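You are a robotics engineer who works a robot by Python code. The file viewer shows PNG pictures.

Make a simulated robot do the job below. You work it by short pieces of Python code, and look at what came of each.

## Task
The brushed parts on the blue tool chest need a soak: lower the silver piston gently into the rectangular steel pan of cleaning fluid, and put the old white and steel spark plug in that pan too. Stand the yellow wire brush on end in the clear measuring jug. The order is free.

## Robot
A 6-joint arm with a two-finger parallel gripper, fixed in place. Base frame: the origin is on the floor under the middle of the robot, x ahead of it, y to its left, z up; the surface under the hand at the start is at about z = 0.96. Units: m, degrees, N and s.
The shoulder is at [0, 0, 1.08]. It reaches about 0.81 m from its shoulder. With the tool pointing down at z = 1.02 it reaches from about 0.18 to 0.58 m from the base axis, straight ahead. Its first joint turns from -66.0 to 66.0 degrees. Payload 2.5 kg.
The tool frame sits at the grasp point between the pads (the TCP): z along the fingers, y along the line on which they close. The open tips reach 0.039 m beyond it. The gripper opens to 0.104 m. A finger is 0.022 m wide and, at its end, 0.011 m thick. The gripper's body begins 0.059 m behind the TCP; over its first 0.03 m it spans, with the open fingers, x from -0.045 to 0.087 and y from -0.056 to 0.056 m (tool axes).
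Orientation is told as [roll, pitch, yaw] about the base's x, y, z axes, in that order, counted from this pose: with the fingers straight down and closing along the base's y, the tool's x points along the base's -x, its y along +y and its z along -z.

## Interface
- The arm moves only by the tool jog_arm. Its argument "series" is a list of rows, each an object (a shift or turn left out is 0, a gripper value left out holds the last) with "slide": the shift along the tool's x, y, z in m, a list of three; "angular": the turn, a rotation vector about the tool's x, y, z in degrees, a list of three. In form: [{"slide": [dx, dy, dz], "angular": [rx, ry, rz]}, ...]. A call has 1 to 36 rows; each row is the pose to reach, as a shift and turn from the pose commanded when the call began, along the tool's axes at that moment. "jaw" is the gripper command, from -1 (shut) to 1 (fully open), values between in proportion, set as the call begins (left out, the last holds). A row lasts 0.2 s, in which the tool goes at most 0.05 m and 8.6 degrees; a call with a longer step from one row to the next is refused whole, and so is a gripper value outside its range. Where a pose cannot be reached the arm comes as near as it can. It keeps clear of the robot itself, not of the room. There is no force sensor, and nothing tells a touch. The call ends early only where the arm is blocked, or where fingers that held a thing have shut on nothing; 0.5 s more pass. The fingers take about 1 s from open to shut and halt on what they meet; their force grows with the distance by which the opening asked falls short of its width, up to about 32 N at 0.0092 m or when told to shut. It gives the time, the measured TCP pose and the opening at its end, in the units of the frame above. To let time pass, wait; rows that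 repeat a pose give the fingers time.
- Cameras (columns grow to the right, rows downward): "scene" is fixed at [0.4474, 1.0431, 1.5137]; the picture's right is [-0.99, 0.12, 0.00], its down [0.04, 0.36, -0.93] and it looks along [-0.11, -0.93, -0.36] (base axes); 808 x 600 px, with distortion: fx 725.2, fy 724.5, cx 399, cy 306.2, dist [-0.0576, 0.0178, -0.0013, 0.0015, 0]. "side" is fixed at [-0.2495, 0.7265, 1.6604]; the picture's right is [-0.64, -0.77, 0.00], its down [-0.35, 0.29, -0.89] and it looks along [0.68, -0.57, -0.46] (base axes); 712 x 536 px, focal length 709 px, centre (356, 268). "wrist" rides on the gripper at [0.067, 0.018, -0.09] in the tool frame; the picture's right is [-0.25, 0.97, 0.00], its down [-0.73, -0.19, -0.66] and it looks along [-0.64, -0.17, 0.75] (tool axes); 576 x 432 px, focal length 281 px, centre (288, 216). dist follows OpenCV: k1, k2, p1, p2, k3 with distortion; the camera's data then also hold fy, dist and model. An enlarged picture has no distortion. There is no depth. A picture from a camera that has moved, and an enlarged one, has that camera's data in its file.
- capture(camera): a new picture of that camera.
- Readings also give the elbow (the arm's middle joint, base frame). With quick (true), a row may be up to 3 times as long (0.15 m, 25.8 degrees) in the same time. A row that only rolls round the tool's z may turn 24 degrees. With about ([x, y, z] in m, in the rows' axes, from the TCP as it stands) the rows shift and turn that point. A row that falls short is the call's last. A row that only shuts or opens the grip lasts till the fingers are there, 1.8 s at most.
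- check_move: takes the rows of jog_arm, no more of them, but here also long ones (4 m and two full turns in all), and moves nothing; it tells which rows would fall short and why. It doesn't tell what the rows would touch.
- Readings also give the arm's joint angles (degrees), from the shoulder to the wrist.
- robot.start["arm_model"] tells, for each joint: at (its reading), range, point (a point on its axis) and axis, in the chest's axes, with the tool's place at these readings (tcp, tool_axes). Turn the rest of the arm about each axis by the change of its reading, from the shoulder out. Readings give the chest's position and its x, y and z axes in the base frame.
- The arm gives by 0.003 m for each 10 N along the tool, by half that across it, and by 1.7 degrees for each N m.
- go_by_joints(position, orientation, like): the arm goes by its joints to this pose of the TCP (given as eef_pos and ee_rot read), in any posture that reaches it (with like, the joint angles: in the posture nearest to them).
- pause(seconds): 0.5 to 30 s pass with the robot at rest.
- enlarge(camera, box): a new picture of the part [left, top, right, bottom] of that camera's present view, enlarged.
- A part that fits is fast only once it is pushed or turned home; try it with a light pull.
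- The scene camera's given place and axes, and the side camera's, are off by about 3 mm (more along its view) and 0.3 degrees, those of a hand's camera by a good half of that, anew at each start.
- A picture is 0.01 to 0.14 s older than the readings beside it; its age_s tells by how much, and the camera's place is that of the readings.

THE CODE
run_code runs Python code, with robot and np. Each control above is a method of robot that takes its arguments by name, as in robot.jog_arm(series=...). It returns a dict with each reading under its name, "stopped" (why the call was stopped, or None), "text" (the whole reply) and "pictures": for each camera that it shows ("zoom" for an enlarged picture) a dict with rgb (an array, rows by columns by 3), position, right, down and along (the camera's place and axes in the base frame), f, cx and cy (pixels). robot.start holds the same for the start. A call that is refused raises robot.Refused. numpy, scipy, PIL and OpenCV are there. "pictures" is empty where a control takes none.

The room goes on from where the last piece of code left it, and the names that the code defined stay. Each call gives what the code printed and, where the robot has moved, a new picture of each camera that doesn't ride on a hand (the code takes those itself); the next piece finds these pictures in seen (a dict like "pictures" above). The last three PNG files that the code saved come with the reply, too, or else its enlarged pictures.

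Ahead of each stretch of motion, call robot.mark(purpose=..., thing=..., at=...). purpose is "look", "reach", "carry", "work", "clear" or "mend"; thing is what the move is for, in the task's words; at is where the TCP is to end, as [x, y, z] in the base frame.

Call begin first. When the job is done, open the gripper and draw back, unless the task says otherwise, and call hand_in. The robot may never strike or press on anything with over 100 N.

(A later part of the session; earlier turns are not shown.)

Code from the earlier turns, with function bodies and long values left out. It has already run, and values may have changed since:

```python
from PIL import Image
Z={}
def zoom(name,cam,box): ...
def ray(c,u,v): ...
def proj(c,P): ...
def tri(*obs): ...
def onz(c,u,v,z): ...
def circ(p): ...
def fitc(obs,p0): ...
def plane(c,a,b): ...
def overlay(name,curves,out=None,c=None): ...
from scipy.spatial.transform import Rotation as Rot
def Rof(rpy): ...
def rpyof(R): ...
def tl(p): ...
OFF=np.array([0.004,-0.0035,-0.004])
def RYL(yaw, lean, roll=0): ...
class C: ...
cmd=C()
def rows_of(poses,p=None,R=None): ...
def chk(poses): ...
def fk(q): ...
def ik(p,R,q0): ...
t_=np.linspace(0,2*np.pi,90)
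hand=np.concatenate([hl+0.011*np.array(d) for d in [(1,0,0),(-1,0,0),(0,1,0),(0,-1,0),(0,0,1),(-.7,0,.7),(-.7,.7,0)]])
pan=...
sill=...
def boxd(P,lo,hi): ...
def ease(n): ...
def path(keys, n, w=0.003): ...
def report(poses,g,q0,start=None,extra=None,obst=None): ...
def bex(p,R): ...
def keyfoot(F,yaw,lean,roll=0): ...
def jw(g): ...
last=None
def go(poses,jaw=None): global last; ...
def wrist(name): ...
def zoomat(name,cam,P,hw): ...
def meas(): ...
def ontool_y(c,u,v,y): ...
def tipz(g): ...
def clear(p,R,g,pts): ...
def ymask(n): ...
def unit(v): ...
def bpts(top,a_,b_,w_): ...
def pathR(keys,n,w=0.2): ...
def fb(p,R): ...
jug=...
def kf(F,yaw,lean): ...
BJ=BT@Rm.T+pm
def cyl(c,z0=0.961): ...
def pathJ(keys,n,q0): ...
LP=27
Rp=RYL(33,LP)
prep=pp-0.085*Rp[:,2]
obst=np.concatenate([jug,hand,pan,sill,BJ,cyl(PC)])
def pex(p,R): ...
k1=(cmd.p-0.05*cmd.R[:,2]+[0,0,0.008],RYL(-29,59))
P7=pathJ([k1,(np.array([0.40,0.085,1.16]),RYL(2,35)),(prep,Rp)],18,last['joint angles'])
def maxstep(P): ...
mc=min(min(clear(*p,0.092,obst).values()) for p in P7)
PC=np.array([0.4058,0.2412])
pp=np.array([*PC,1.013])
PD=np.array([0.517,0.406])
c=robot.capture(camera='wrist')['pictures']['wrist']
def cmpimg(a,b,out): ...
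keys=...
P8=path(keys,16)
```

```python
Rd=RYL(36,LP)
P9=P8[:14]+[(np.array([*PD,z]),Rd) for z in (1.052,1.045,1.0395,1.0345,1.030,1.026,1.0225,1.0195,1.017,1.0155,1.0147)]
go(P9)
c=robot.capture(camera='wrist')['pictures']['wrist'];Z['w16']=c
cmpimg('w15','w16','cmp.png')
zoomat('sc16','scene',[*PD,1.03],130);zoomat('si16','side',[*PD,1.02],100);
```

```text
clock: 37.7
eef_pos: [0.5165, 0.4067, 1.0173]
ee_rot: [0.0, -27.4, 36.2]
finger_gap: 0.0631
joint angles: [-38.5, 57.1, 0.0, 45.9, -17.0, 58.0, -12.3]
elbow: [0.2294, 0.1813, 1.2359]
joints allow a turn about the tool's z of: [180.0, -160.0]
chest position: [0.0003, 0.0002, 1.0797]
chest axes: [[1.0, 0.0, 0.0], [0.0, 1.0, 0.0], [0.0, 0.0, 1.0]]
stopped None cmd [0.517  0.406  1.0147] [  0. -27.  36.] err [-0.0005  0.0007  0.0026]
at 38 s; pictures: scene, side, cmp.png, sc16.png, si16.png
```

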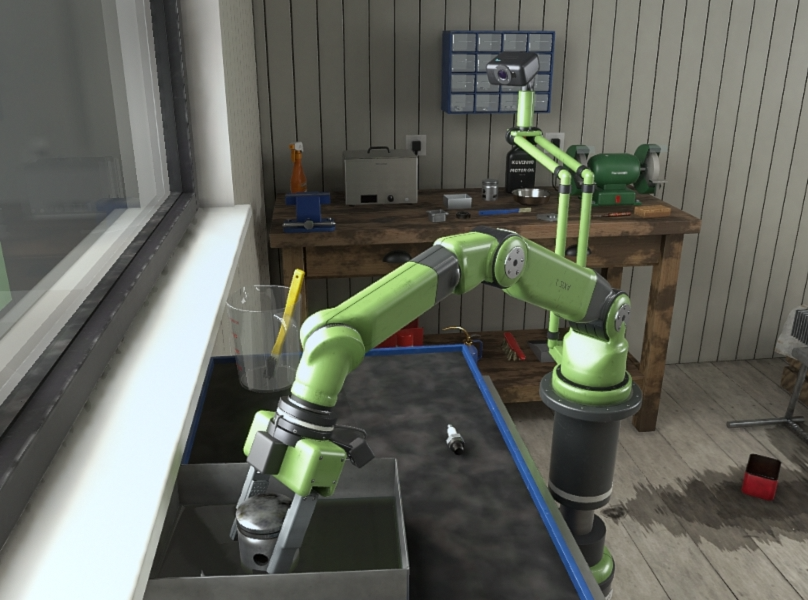

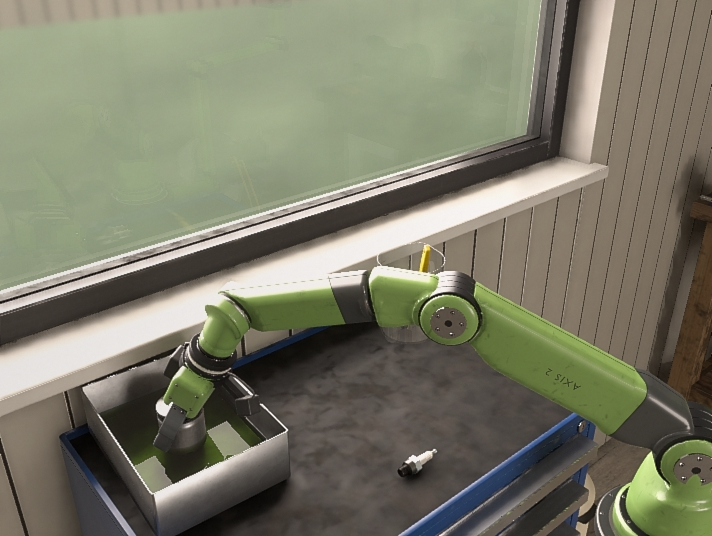

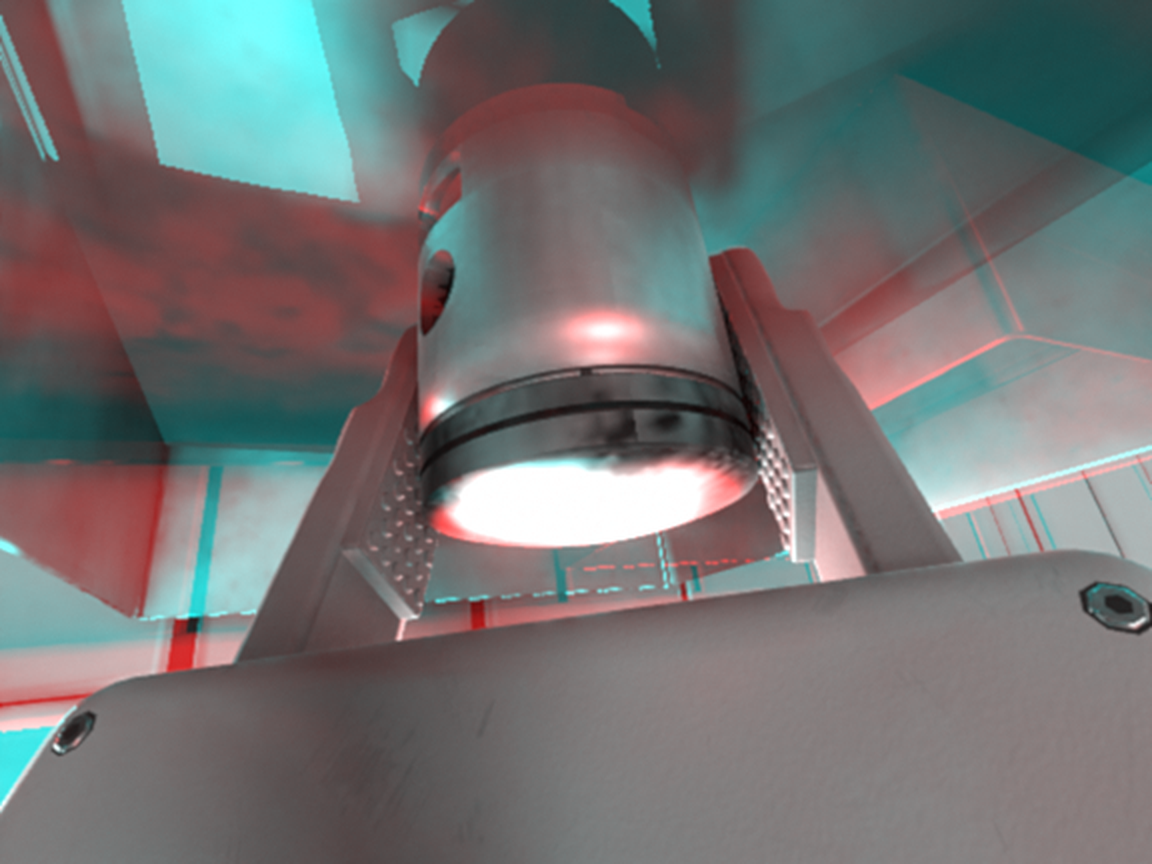

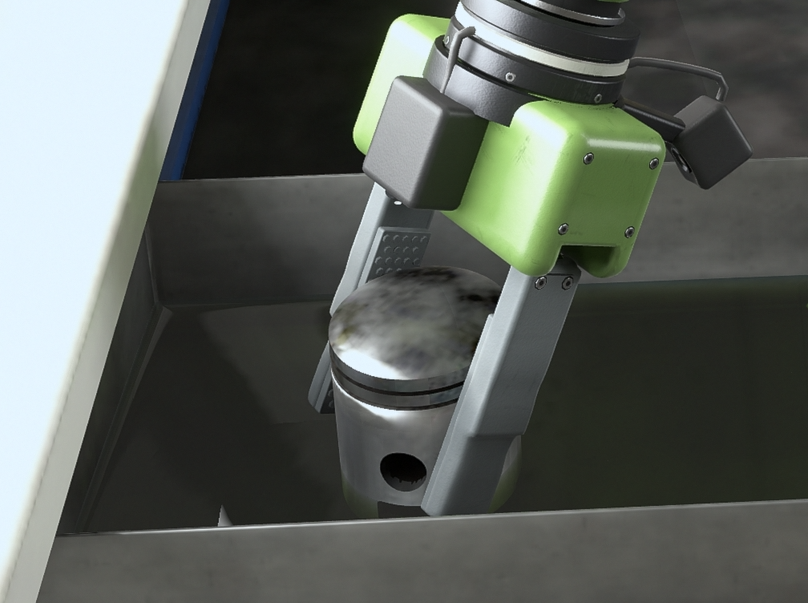

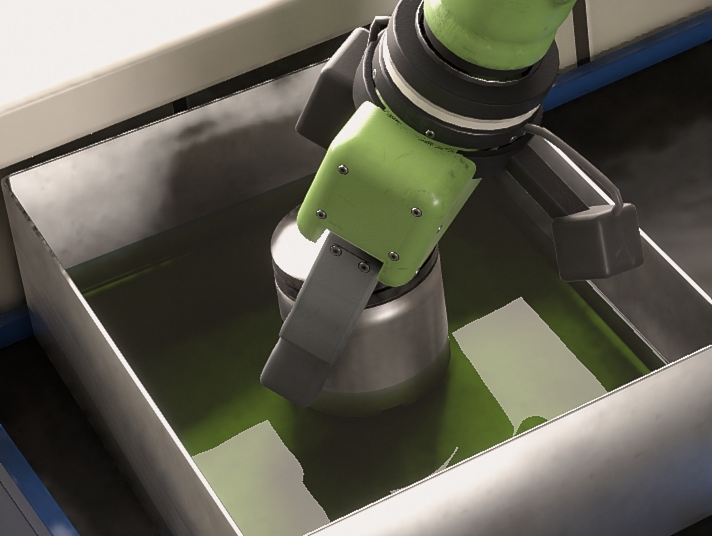

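```python
up=(cmd.p-0.06*Rd[:,2]+[0,0,0.035],RYL(36,25))
robot.mark(purpose='clear',thing='silver piston',at=up[0].tolist())
go([(cmd.p,cmd.R)],jw(0.084))
zoomat('si17','side',[*PD,1.02],100)
for nm,o in {'hex top a':(('sc_pp',637,270),('si_plug',298,225)),'hex top b':(('sc_pp',679,267),('si_plug',351,265)),
  'hex top c':(('sc_pp',684,285),('si_plug',312,291)),'hex top d':(('sc_pp',640,288),('si_plug',258,250)),'side corner':(('sc_pp',704,313),('si_plug',337,364))}.items():
    p,e=tri(*o);print(nm,p+OFF,e)
```

```text
clock: 38.5
eef_pos: [0.5165, 0.406, 1.0145]
ee_rot: [-0.1, -27.2, 36.1]
finger_gap: 0.0841
joint angles: [-38.5, 57.6, 0.0, 45.4, -17.2, 58.4, -12.5]
elbow: [0.2313, 0.1836, 1.2329]
joints allow a turn about the tool's z of: [180.0, -160.0]
chest position: [0.0003, 0.0002, 1.0797]
chest axes: [[1.0, 0.0, 0.0], [0.0, 1.0, 0.0], [0.0, 0.0, 1.0]]
stopped None cmd [0.517  0.406  1.0147] [  0. -27.  36.] err [-0.0005  0.     -0.0002]
hex top a [0.2765 0.1826 0.982 ] [0.0004 0.0004]
hex top b [0.2647 0.1827 0.9822] [0.0004 0.0004]
hex top c [0.265  0.1907 0.9814] [0.0003 0.0003]
hex top d [0.2771 0.1905 0.9811] [0.0004 0.0004]
side corner [0.2589 0.1908 0.9717] [0.0008 0.0008]
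at 39 s; pictures: scene, side, si17.png
```

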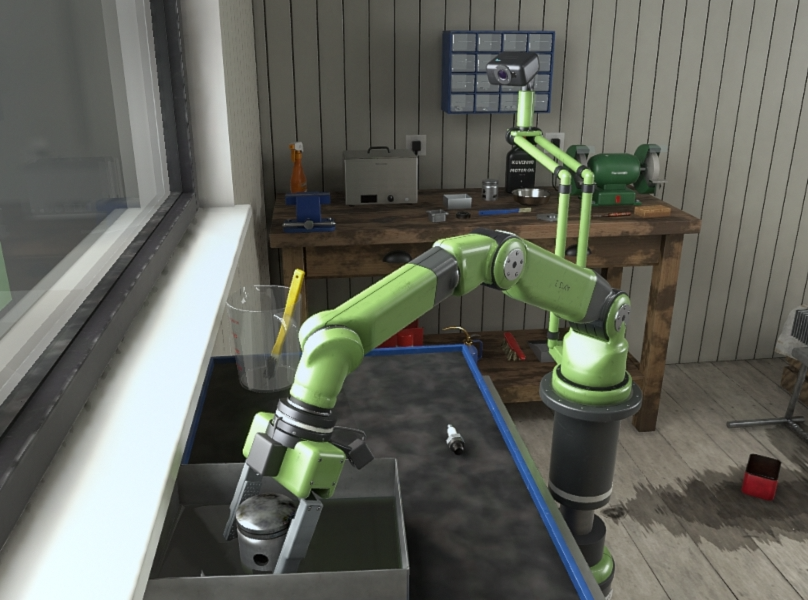

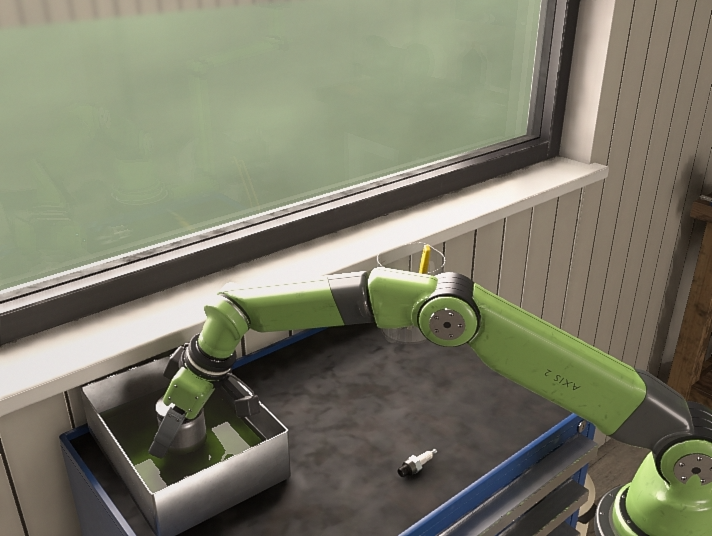

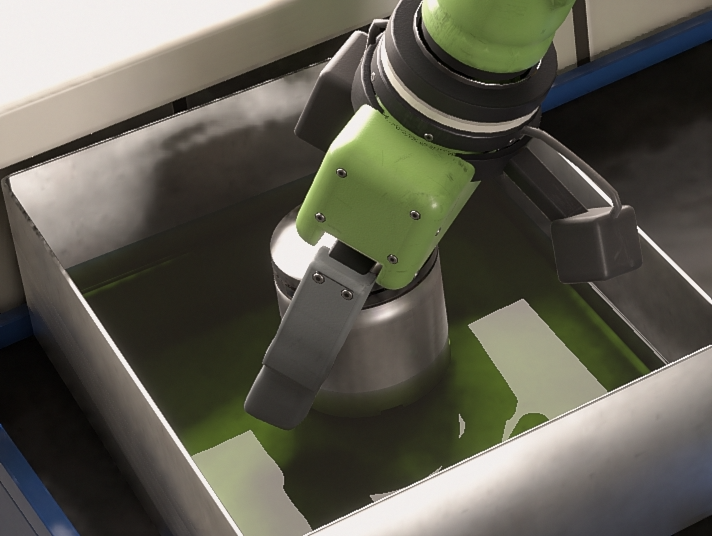

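```python
obst=np.concatenate([jug,hand,pan,sill,BJ,cyl(PD,0.965)])
Pu=pathR([(cmd.p,cmd.R),up],6)
print([round(min(clear(*p,0.084,obst).values()),3) for p in Pu])
Rk=RYL(90,0); pk=np.array([0.2708,0.188,0.963+tipz(0.036)]); prek=pk+[0,0,0.05]
Pk=pathR([up,(np.array([0.37,0.29,1.115]),RYL(58,12)),(np.array([0.287,0.206,1.085]),RYL(84,2)),(prek,Rk)],15)
mc=[round(min(clear(*p,0.084,obst).values()),3) for p in Pk];print(mc)
r=robot.check_move(series=rows_of(Pu+Pk));print(r['text'])
assert min(mc)>0.015 and 'every row' in r['text']
go(Pu)
robot.mark(purpose='reach',thing='old white and steel spark plug',at=pk.tolist())
print(maxstep(Pk))
go(Pk,jw(0.036))
z=robot.enlarge(camera='wrist',box=[160,30,420,225])['pictures']['zoom'];Z['w18z']=z
hexp=[np.array([[0.2708+0.012*np.cos(a),y,0.9713+0.012*np.sin(a)] for a in np.radians(np.arange(0,361,60))]) for y in(0.1826,0.1906)]
Image.fromarray(overlay('w18z',hexp+[np.array([[.271,.1448,.9715],[.2707,.2122,.9715]])])).resize((1152,864),Image.LANCZOS).save('w18z.png')
```

```text
[np.float64(0.011), np.float64(0.011), np.float64(0.011), np.float64(0.014), np.float64(0.026), np.float64(0.031)]
[np.float64(0.033), np.float64(0.033), np.float64(0.032), np.float64(0.034), np.float64(0.037), np.float64(0.037), np.float64(0.047), np.float64(0.066), np.float64(0.083), np.float64(0.098), np.float64(0.111), np.float64(0.12), np.float64(0.126), np.float64(0.129), np.float64(0.13)]
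every row is in reach
clock: 40.1
eef_pos: [0.4941, 0.389, 1.103]
ee_rot: [-0.2, -25.3, 36.1]
finger_gap: 0.0841
joint angles: [-38.6, 50.0, 0.0, 41.4, -22.3, 74.8, -18.1]
elbow: [0.2122, 0.1688, 1.2672]
joints allow a turn about the tool's z of: [190.0, -150.0]
chest position: [0.0003, 0.0002, 1.0797]
chest axes: [[1.0, 0.0, 0.0], [0.0, 1.0, 0.0], [0.0, 0.0, 1.0]]
stopped None cmd [0.495  0.39   1.1032] [  0. -25.  36.] err [-0.0009 -0.001  -0.0002]
(np.float64(0.033986733203952436), np.float64(7.799768343991706))
clock: 43.4
eef_pos: [0.271, 0.1882, 1.0396]
ee_rot: [-0.2, -0.2, 90.2]
finger_gap: 0.0364
joint angles: [-34.6, 12.9, 0.0, 115.7, -16.1, 59.8, -71.6]
elbow: [0.0826, 0.0556, 1.3963]
joints allow a turn about the tool's z of: [240.0, -100.0]
chest position: [0.0003, 0.0002, 1.0797]
chest axes: [[1.0, 0.0, 0.0], [0.0, 1.0, 0.0], [0.0, 0.0, 1.0]]
stopped None cmd [0.2708 0.188  1.0403] [ 0.  0. 90.] err [ 0.0002  0.0002 -0.0007]
at 43 s; pictures: scene, side, w18z.png
```

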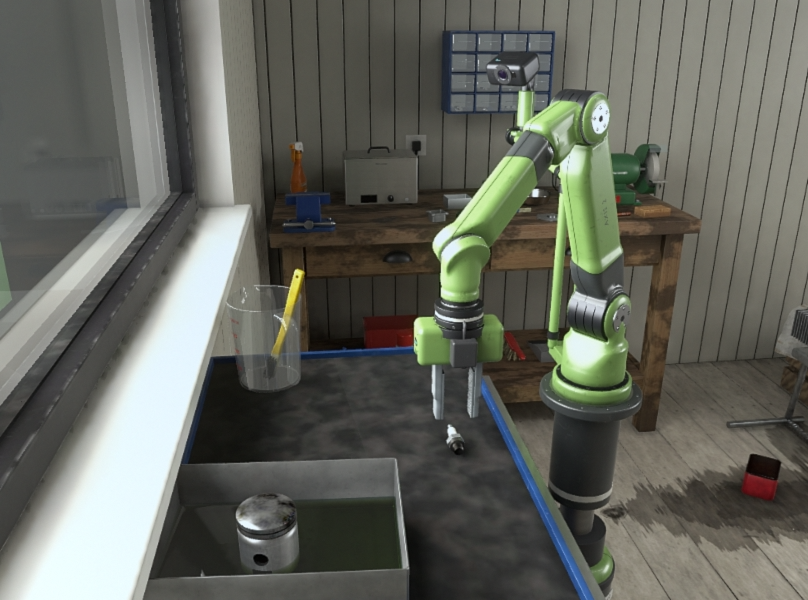

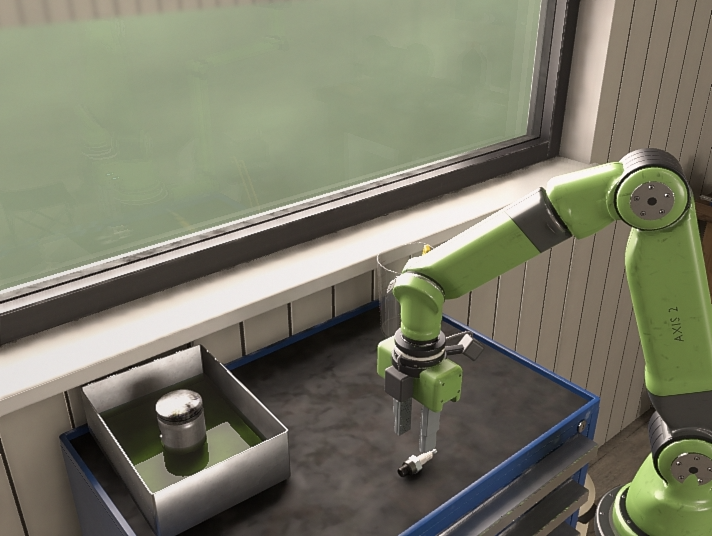

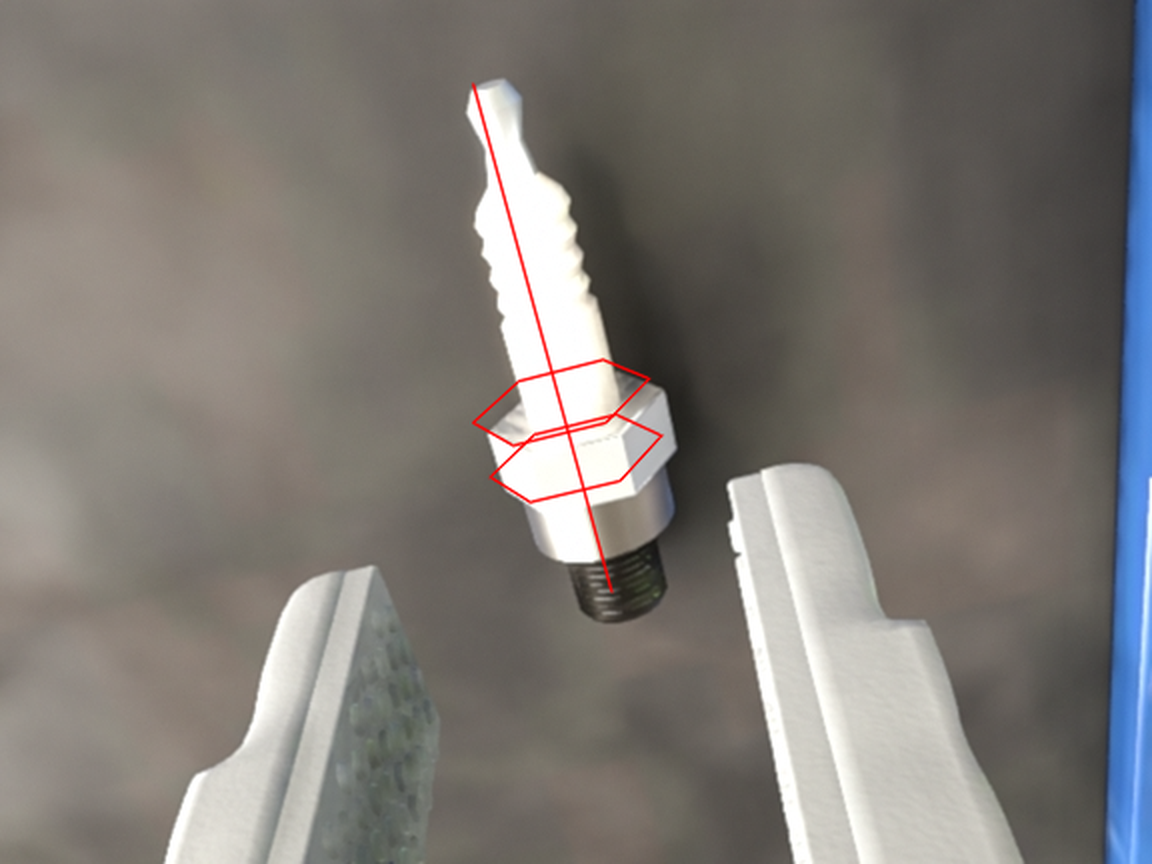

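```python
pk=np.array([0.2699,0.1885,0.9895])
go(pathR([(cmd.p,cmd.R),(pk,Rk)],5),jw(0.032))
go([(cmd.p,cmd.R)],-1)
z=robot.enlarge(camera='wrist',box=[160,30,420,225])['pictures']['zoom'];Z['w19z']=z
Image.fromarray(z['rgb']).resize((1152,864),Image.LANCZOS).save('w19z.png')
zoomat('sc19','scene',[0.27,0.188,0.985],50);zoomat('si19','side',[0.27,0.188,0.985],55);
```

```text
clock: 44.8
eef_pos: [0.271, 0.1885, 0.9886]
ee_rot: [-0.2, -0.2, 90.2]
finger_gap: 0.0325
joint angles: [-34.8, 18.6, 0.0, 120.6, -12.3, 47.2, -67.7]
elbow: [0.1069, 0.0742, 1.3859]
joints allow a turn about the tool's z of: [240.0, -100.0]
chest position: [0.0003, 0.0002, 1.0797]
chest axes: [[1.0, 0.0, 0.0], [0.0, 1.0, 0.0], [0.0, 0.0, 1.0]]
stopped None cmd [0.2699 0.1885 0.9895] [ 0.  0. 90.] err [ 0.0011  0.     -0.0009]
clock: 45.5
eef_pos: [0.271, 0.1885, 0.9885]
ee_rot: [-0.2, -0.2, 90.2]
finger_gap: 0.0241
joint angles: [-34.8, 18.6, 0.0, 120.6, -12.3, 47.2, -67.7]
elbow: [0.1069, 0.0742, 1.3859]
joints allow a turn about the tool's z of: [240.0, -100.0]
chest position: [0.0003, 0.0002, 1.0797]
chest axes: [[1.0, 0.0, 0.0], [0.0, 1.0, 0.0], [0.0, 0.0, 1.0]]
stopped None cmd [0.2699 0.1885 0.9895] [ 0.  0. 90.] err [ 0.0011  0.     -0.001 ]
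at 46 s; pictures: scene, side, w19z.png, sc19.png, si19.png
```

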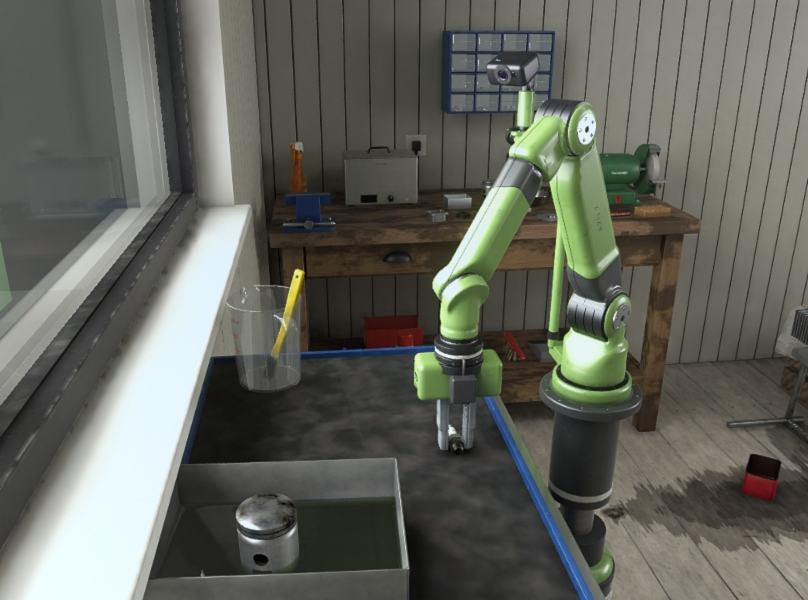

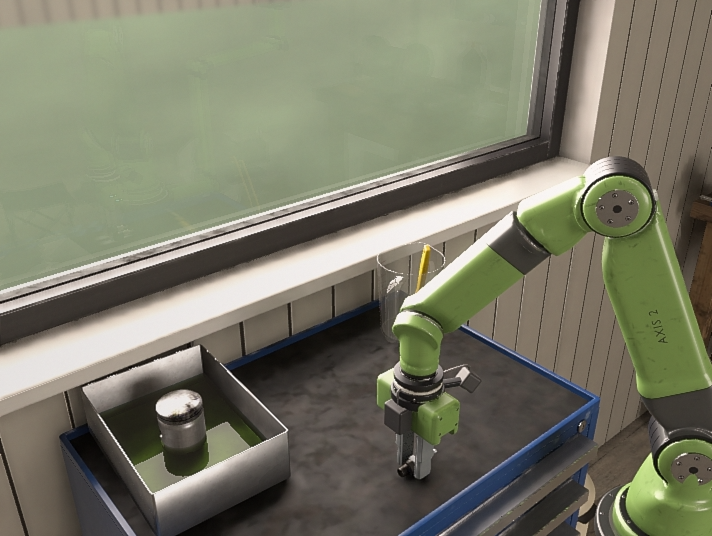

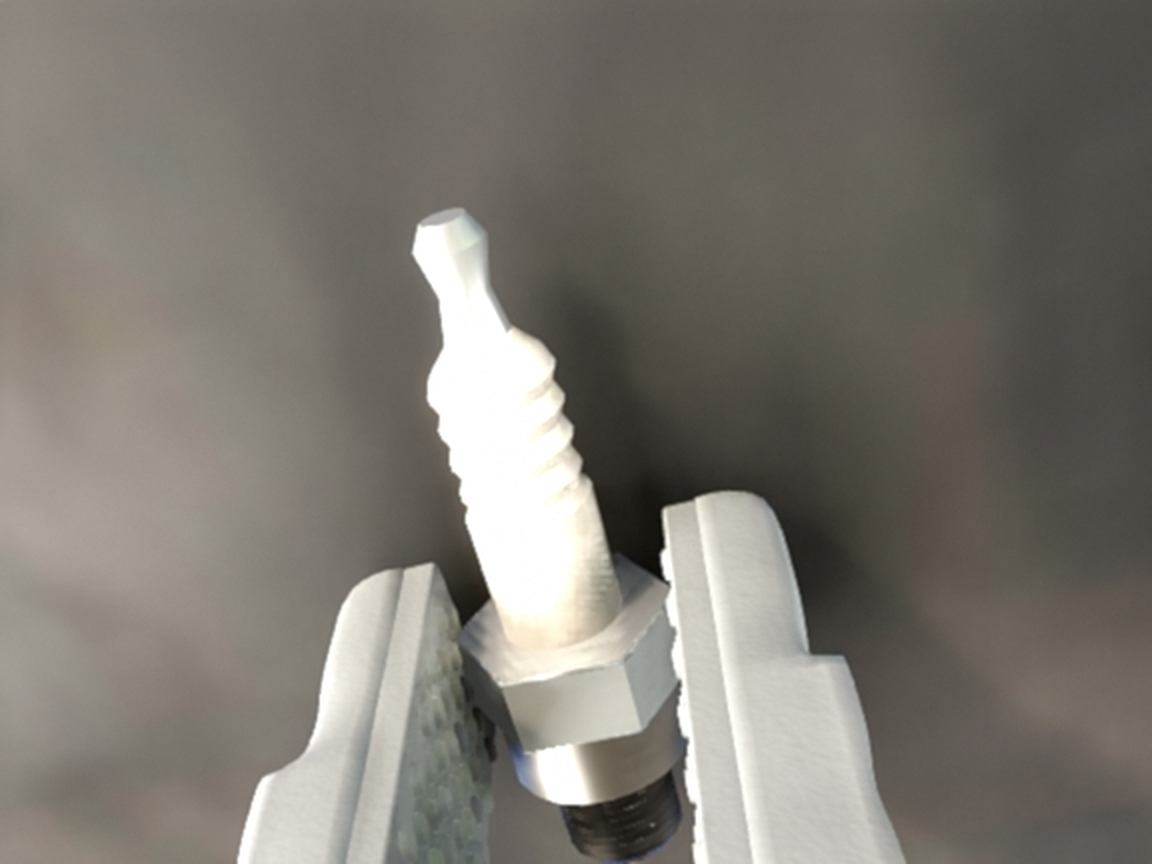

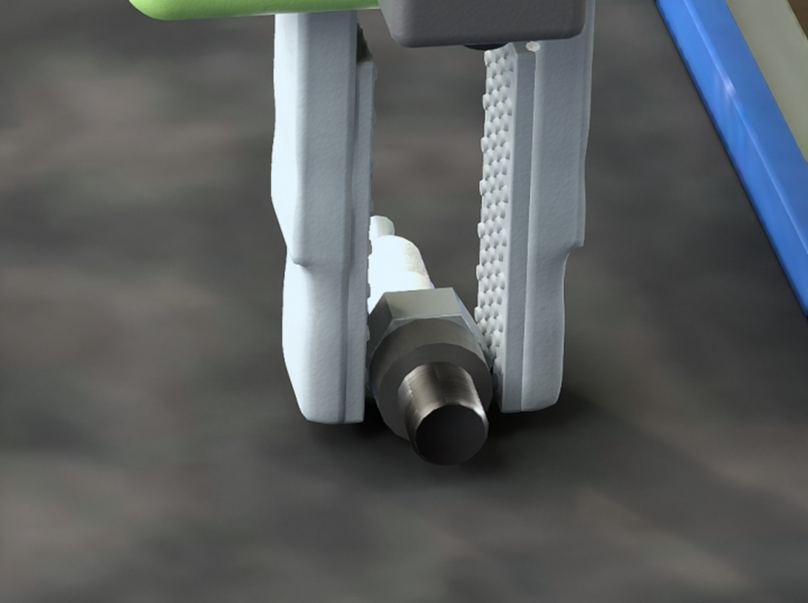

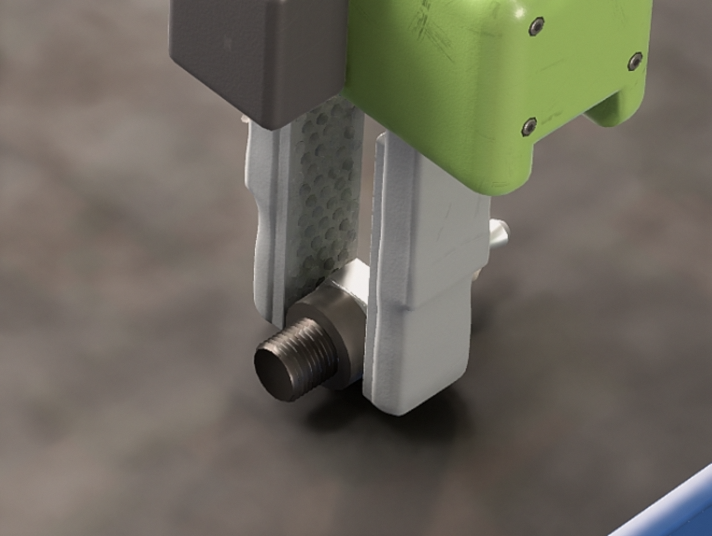

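```python
KD=np.array([0.427,0.392])
robot.mark(purpose='carry',thing='old white and steel spark plug',at=[*KD.tolist(),0.9945])
go(pathR([(cmd.p,cmd.R),(pk+[0,0,0.025],Rk)],3))
Z['w20z']=robot.enlarge(camera='wrist',box=[160,30,420,225])['pictures']['zoom']
cmpimg('w19z','w20z','cmp.png')
plug=np.concatenate([np.stack([0.2708+r*np.cos(t_),y+0*t_,0.9713+r*np.sin(t_)],1) for y,r in [(.144,.003),(.155,.006),(.17,.006),(.1826,.0105),(.2,.0105),(.213,.007)]])
PTt=(plug-pk)@Rk
keys=[[*cmd.p,90,0,0],[0.285,0.208,1.07,88,2,0],[0.345,0.28,1.10,83,7,0],[0.408,0.368,1.09,77,10,0],[0.424,0.389,1.05,75,8,0],[*KD,1.02,75,6,0]]
P10=path(keys,17)[:15]
P10+=[(np.array([*KD,z]),RYL(75,l)) for z,l in ((1.021,6),(1.0135,5.5),(1.0075,5),(1.0025,4.6),(0.9985,4.3),(0.9958,4.1),(0.9945,4))]
q=report(P10,0.024,last['joint angles'],None,pex,obst)
print(robot.check_move(series=rows_of(P10))['text'])
```

```text
clock: 46.5
eef_pos: [0.27, 0.1873, 1.0149]
ee_rot: [-0.1, -0.1, 90.2]
finger_gap: 0.0241
joint angles: [-34.8, 15.5, 0.0, 118.5, -14.1, 53.4, -69.5]
elbow: [0.0957, 0.0658, 1.3911]
joints allow a turn about the tool's z of: [240.0, -100.0]
chest position: [0.0003, 0.0002, 1.0797]
chest axes: [[1.0, 0.0, 0.0], [0.0, 1.0, 0.0], [0.0, 0.0, 1.0]]
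stopped None cmd [0.2699 0.1885 1.0145] [ 0.  0. 90.] err [ 0.0001 -0.0012  0.0004]
[0.27  0.189 1.018] step 0.003 0.1 [-35.  15. 118. -14.  55. -70.] e0.000 {'fing': 0.142, 'body': 0.12, 'cam': 0.229} piston-pan 0.144 low 0.989
[0.272 0.191 1.028] step 0.010 0.3 [-35.  14. 116. -15.  57. -70.] e0.000 {'fing': 0.139, 'body': 0.122, 'cam': 0.23} piston-pan 0.141 low 0.999
[0.275 0.195 1.043] step 0.016 0.6 [-35.  14. 114. -16.  61. -71.] e0.000 {'fing': 0.134, 'body': 0.126, 'cam': 0.232} piston-pan 0.136 low 1.014
[0.28  0.202 1.061] step 0.019 0.9 [-35.  13. 110. -16.  65. -72.] e0.000 {'fing': 0.126, 'body': 0.131, 'cam': 0.234} piston-pan 0.127 low 1.032
[0.288 0.212 1.074] step 0.019 1.3 [-35.  14. 106. -17.  69. -72.] e0.000 {'fing': 0.113, 'body': 0.133, 'cam': 0.233} piston-pan 0.114 low 1.045
[0.303 0.229 1.086] step 0.026 1.9 [-36.  16. 101. -17.  72. -72.] e0.000 {'fing': 0.093, 'body': 0.131, 'cam': 0.222} piston-pan 0.094 low 1.057
[0.323 0.253 1.096] step 0.032 2.3 [-36.  20.  93. -17.  75. -72.] e0.000 {'fing': 0.069, 'body': 0.129, 'cam': 0.205} piston-pan 0.069 low 1.066
[0.344 0.278 1.1  ] step 0.033 2.3 [-37.  24.  85. -17.  78. -71.] e0.000 {'fing': 0.049, 'body': 0.125, 'cam': 0.185} piston-pan 0.046 low 1.071
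[0.363 0.305 1.099] step 0.033 2.1 [-38.  29.  77. -17.  81. -69.] e0.000 {'fing': 0.035, 'body': 0.12, 'cam': 0.164} piston-pan 0.032 low 1.070
[0.383 0.333 1.097] step 0.034 2.1 [-39.  35.  67. -18.  84. -67.] e0.000 {'fing': 0.029, 'body': 0.112, 'cam': 0.143} piston-pan 0.028 low 1.068
[0.4   0.357 1.093] step 0.029 1.8 [-39.  41.  58. -19.  88. -66.] e0.000 {'fing': 0.025, 'body': 0.106, 'cam': 0.127} piston-pan 0.023 low 1.063
[0.412 0.373 1.086] step 0.021 1.4 [-40.  46.  50. -21.  91. -65.] e0.000 {'fing': 0.02, 'body': 0.099, 'cam': 0.115} piston-pan 0.020 low 1.057
[0.421 0.385 1.065] step 0.026 1.6 [-41.  50.  45. -22.  92. -63.] e0.000 {'fing': 0.017, 'body': 0.078, 'cam': 0.092} piston-pan 0.022 low 1.036
[0.425 0.39  1.046] step 0.020 1.1 [-41.  53.  43. -23.  92. -62.] e0.000 {'fing': 0.02, 'body': 0.06, 'cam': 0.074} piston-pan 0.026 low 1.017
[0.426 0.391 1.032] step 0.014 0.9 [-41.  55.  42. -23.  92. -62.] e0.000 {'fing': 0.021, 'body': 0.047, 'cam': 0.061} piston-pan 0.028 low 1.003
[0.427 0.392 1.021] step 0.011 0.8 [-41.  56.  42. -24.  92. -62.] e0.000 {'fing': 0.022, 'body': 0.036, 'cam': 0.051} piston-pan 0.028 low 0.992
[0.427 0.392 1.014] step 0.007 0.5 [-41.  57.  42. -24.  91. -61.] e0.000 {'fing': 0.022, 'body': 0.029, 'cam': 0.044} piston-pan 0.028 low 0.984
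[0.427 0.392 1.008] step 0.006 0.5 [-42.  58.  42. -24.  91. -61.] e0.000 {'fing': 0.022, 'body': 0.023, 'cam': 0.039} piston-pan 0.028 low 0.978
[0.427 0.392 1.002] step 0.005 0.4 [-42.  58.  42. -24.  91. -61.] e0.000 {'fing': 0.022, 'body': 0.018, 'cam': 0.035} piston-pan 0.027 low 0.973
[0.427 0.392 0.998] step 0.004 0.3 [-42.  58.  42. -24.  90. -61.] e0.000 {'fing': 0.022, 'body': 0.014, 'cam': 0.031} piston-pan 0.027 low 0.969
[0.427 0.392 0.996] step 0.003 0.2 [-42.  59.  42. -24.  90. -60.] e0.000 {'fing': 0.022, 'body': 0.012, 'cam': 0.029} piston-pan 0.027 low 0.967
[0.427 0.392 0.994] step 0.001 0.1 [-42.  59.  42. -24.  90. -60.] e0.000 {'fing': 0.022, 'body': 0.011, 'cam': 0.027} piston-pan 0.027 low 0.965
every row is in reach
at 46 s; pictures: scene, side, cmp.png
```

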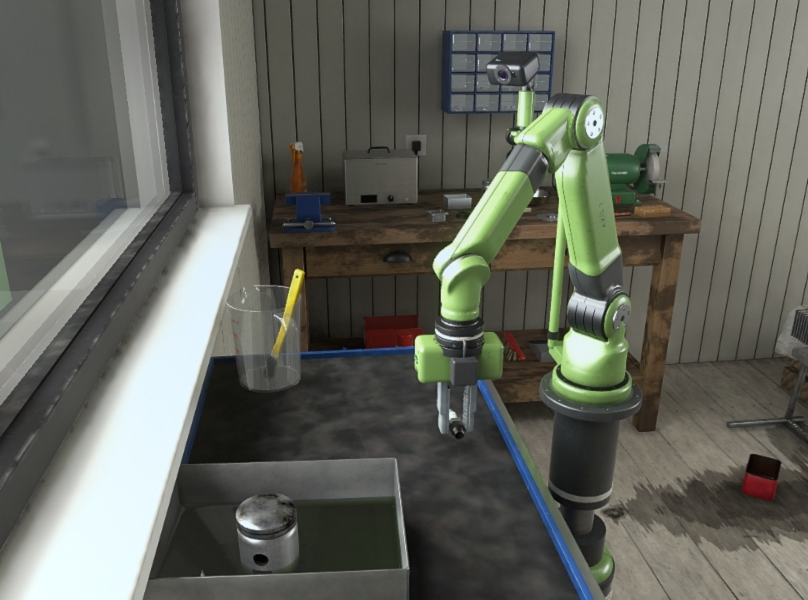

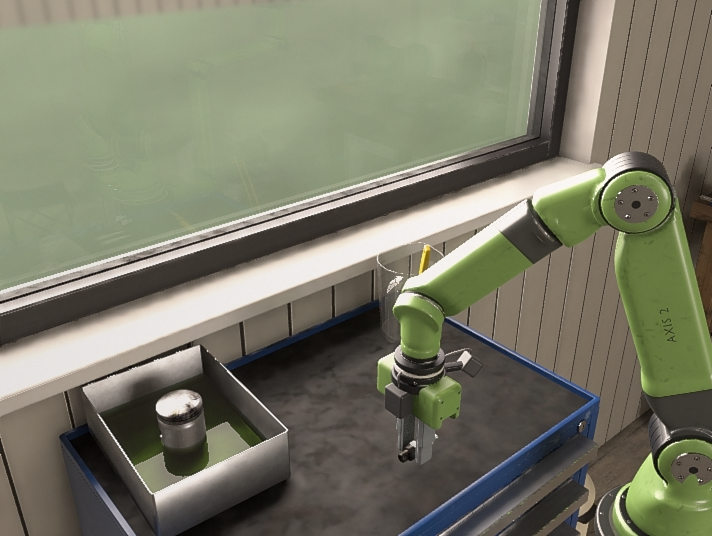

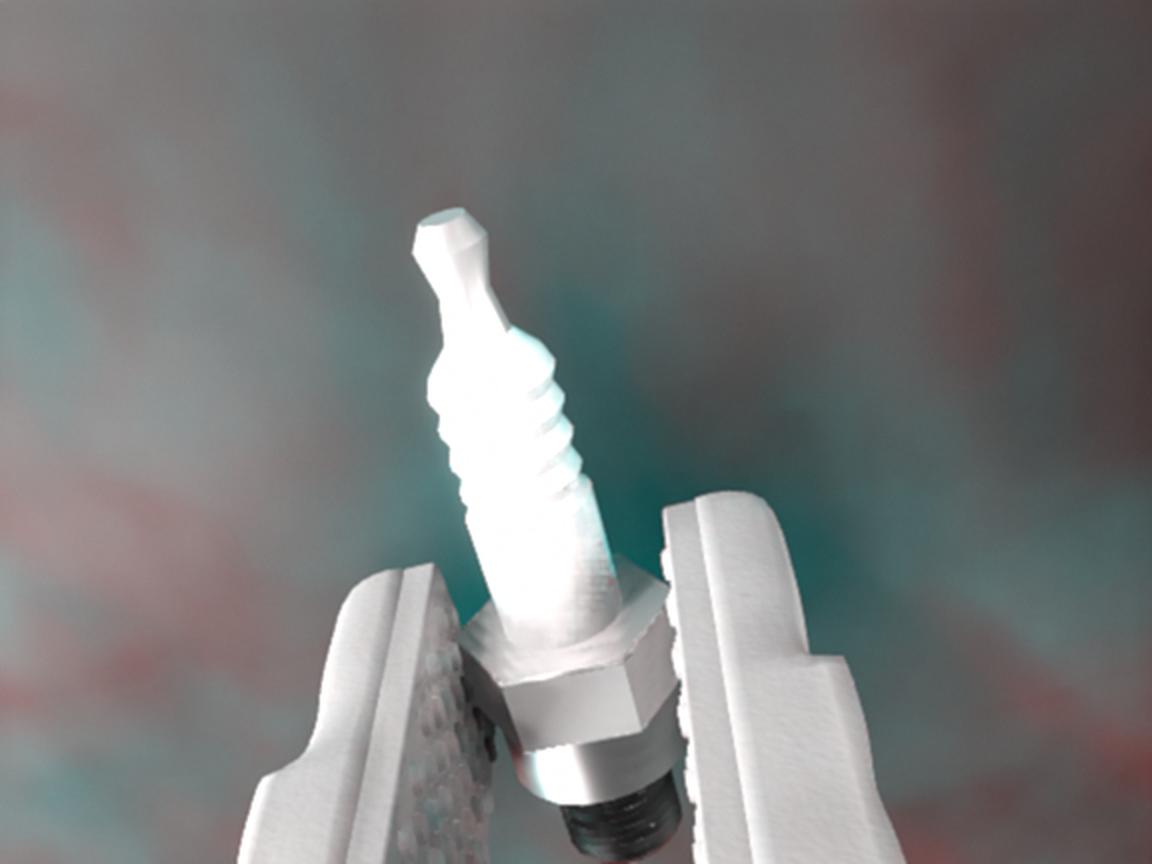

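```python
P10[-1]=(np.array([*KD,0.994]),P10[-1][1])
go(P10)
z=robot.enlarge(camera='wrist',box=[160,30,420,225])['pictures']['zoom'];Z['w21z']=z
Image.fromarray(z['rgb']).resize((1152,864),Image.LANCZOS).save('w21z.png')
zoomat('sc21','scene',[0.46,0.39,1.02],130);zoomat('si21','side',[0.45,0.39,1.02],100);
```

```text
clock: 51.1
eef_pos: [0.4267, 0.3905, 0.9934]
ee_rot: [0.1, -3.8, 75.3]
finger_gap: 0.0241
joint angles: [-41.7, 59.3, 0.0, 41.5, -24.6, 90.7, -60.8]
elbow: [0.2245, 0.199, 1.225]
joints allow a turn about the tool's z of: [230.0, -110.0]
chest position: [0.0003, 0.0002, 1.0797]
chest axes: [[1.0, 0.0, 0.0], [0.0, 1.0, 0.0], [0.0, 0.0, 1.0]]
stopped None cmd [0.427 0.392 0.994] [ 0. -4. 75.] err [-0.0003 -0.0015 -0.0006]
at 51 s; pictures: scene, side, w21z.png, sc21.png, si21.png
```

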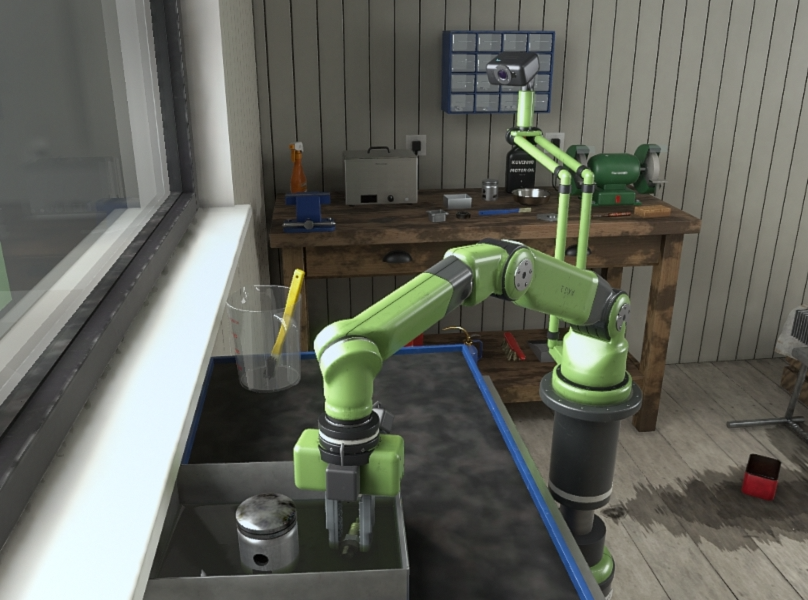

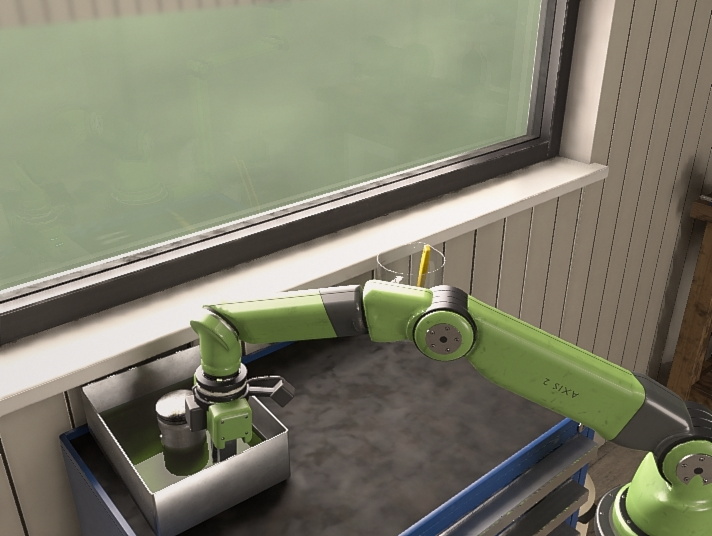

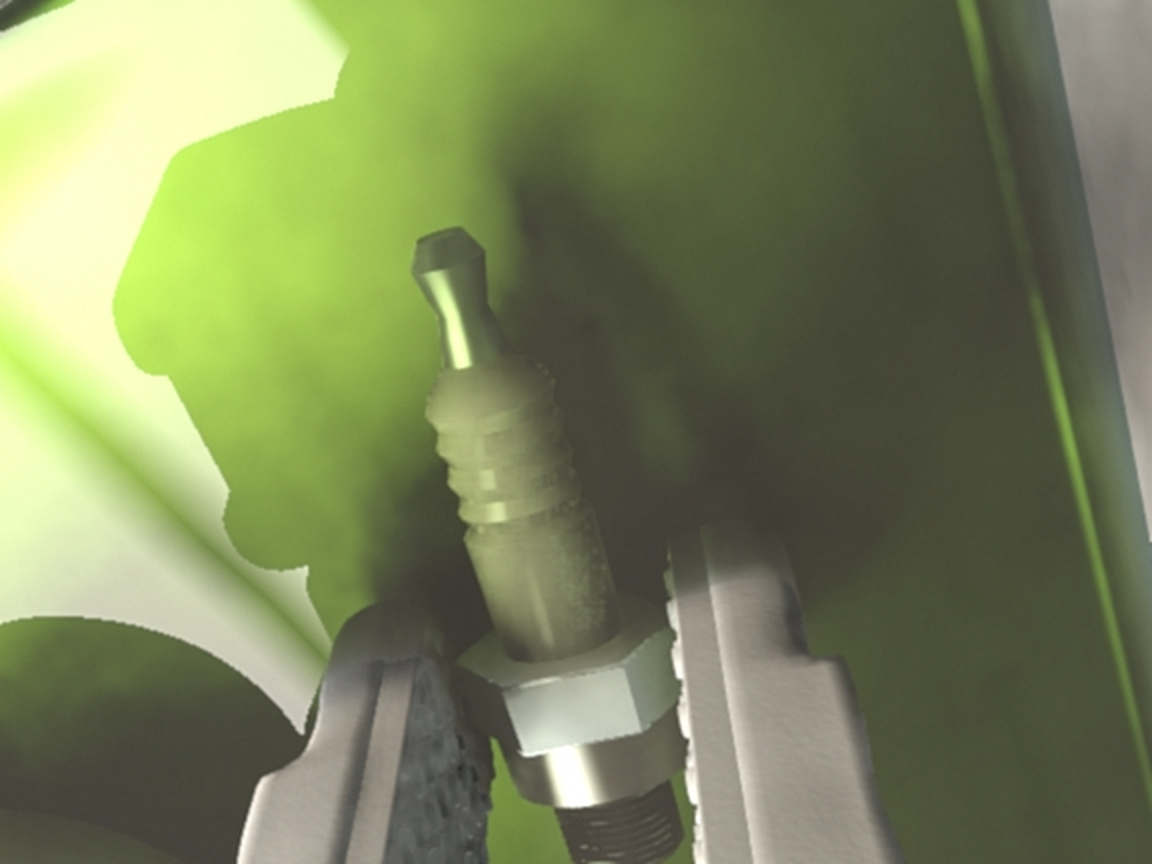

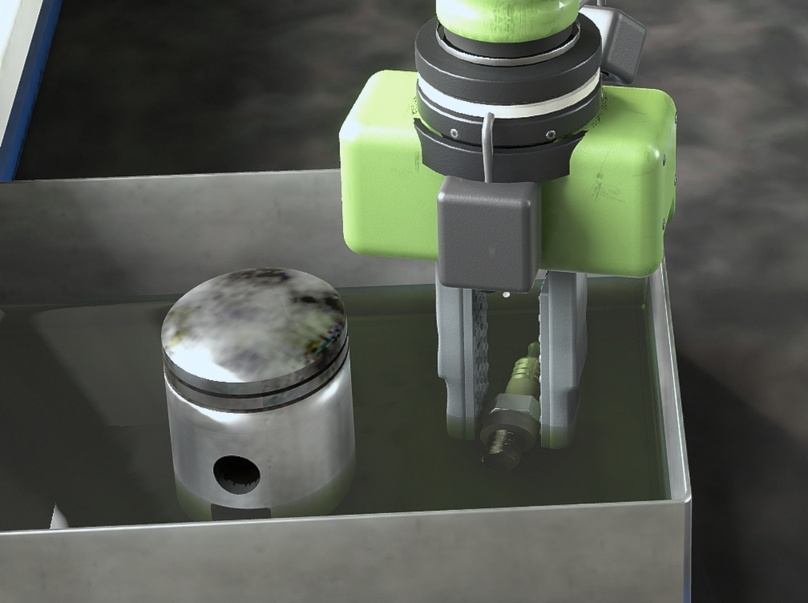

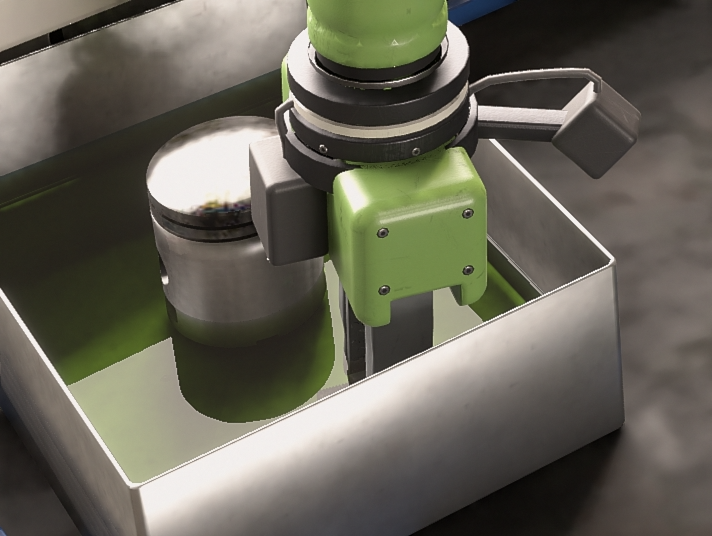

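```python
fin=np.array([0.335,0.27,1.19])
robot.mark(purpose='clear',thing='old white and steel spark plug',at=fin.tolist())
Pa=path([[*cmd.p,75,4,0],[0.425,0.389,1.05,75,8,0],[0.414,0.376,1.10,73,11,0]],7)
Pb=path([[0.414,0.376,1.10,73,11,0],[*fin,55,6,0]],7)
m1=[round(min(clear(*p,0.035,obst).values()),3) for p in Pa];m2=[round(min(clear(*p,0.104,obst).values()),3) for p in Pb];print(m1,m2)
t=robot.check_move(series=rows_of(Pa+Pb))['text'];print(t)
assert 'every row' in t and min(m1+m2)>0.009
go([(cmd.p,cmd.R)],jw(0.035))
go(Pa)
wrist('w22')
go(Pb,1)
zoomat('sc22','scene',[0.47,0.39,1.02],140);zoomat('sc23','scene',[0.52,-0.05,1.06],95);
```

```text
[np.float64(0.015), np.float64(0.016), np.float64(0.016), np.float64(0.015), np.float64(0.016), np.float64(0.026), np.float64(0.031)] [np.float64(0.027), np.float64(0.037), np.float64(0.056), np.float64(0.08), np.float64(0.106), np.float64(0.125), np.float64(0.132)]
every row is in reach
clock: 51.9
eef_pos: [0.4267, 0.3906, 0.9934]
ee_rot: [0.1, -3.8, 75.3]
finger_gap: 0.0345
joint angles: [-41.8, 59.3, 0.0, 41.5, -24.6, 90.7, -60.8]
elbow: [0.2245, 0.199, 1.225]
joints allow a turn about the tool's z of: [230.0, -110.0]
chest position: [0.0003, 0.0002, 1.0797]
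chest axes: [[1.0, 0.0, 0.0], [0.0, 1.0, 0.0], [0.0, 0.0, 1.0]]
stopped None cmd [0.427 0.392 0.994] [ 0. -4. 75.] err [-0.0003 -0.0014 -0.0006]
clock: 53.7
eef_pos: [0.414, 0.3756, 1.0998]
ee_rot: [0.1, -11.1, 73.0]
finger_gap: 0.0345
joint angles: [-40.0, 45.4, 0.0, 47.9, -21.5, 92.7, -61.5]
elbow: [0.1969, 0.162, 1.2916]
joints allow a turn about the tool's z of: [230.0, -110.0]
chest position: [0.0003, 0.0002, 1.0797]
chest axes: [[1.0, 0.0, 0.0], [0.0, 1.0, 0.0], [0.0, 0.0, 1.0]]
stopped None cmd [0.414 0.376 1.1  ] [  0. -11.  73.] err [ 0.     -0.0004 -0.0002]
clock: 55.6
eef_pos: [0.3352, 0.2694, 1.1905]
ee_rot: [0.0, -6.1, 55.0]
finger_gap: 0.1036
joint angles: [-37.9, 19.8, 0.0, 72.6, -28.2, 98.2, -47.3]
elbow: [0.1118, 0.0838, 1.3806]
joints allow a turn about the tool's z of: [220.0, -120.0]
chest position: [0.0003, 0.0002, 1.0797]
chest axes: [[1.0, 0.0, 0.0], [0.0, 1.0, 0.0], [0.0, 0.0, 1.0]]
stopped None cmd [0.335 0.27  1.19 ] [ 0. -6. 55.] err [ 0.0002 -0.0006  0.0005]
at 56 s; pictures: scene, side, w22.png, sc22.png, sc23.png
```

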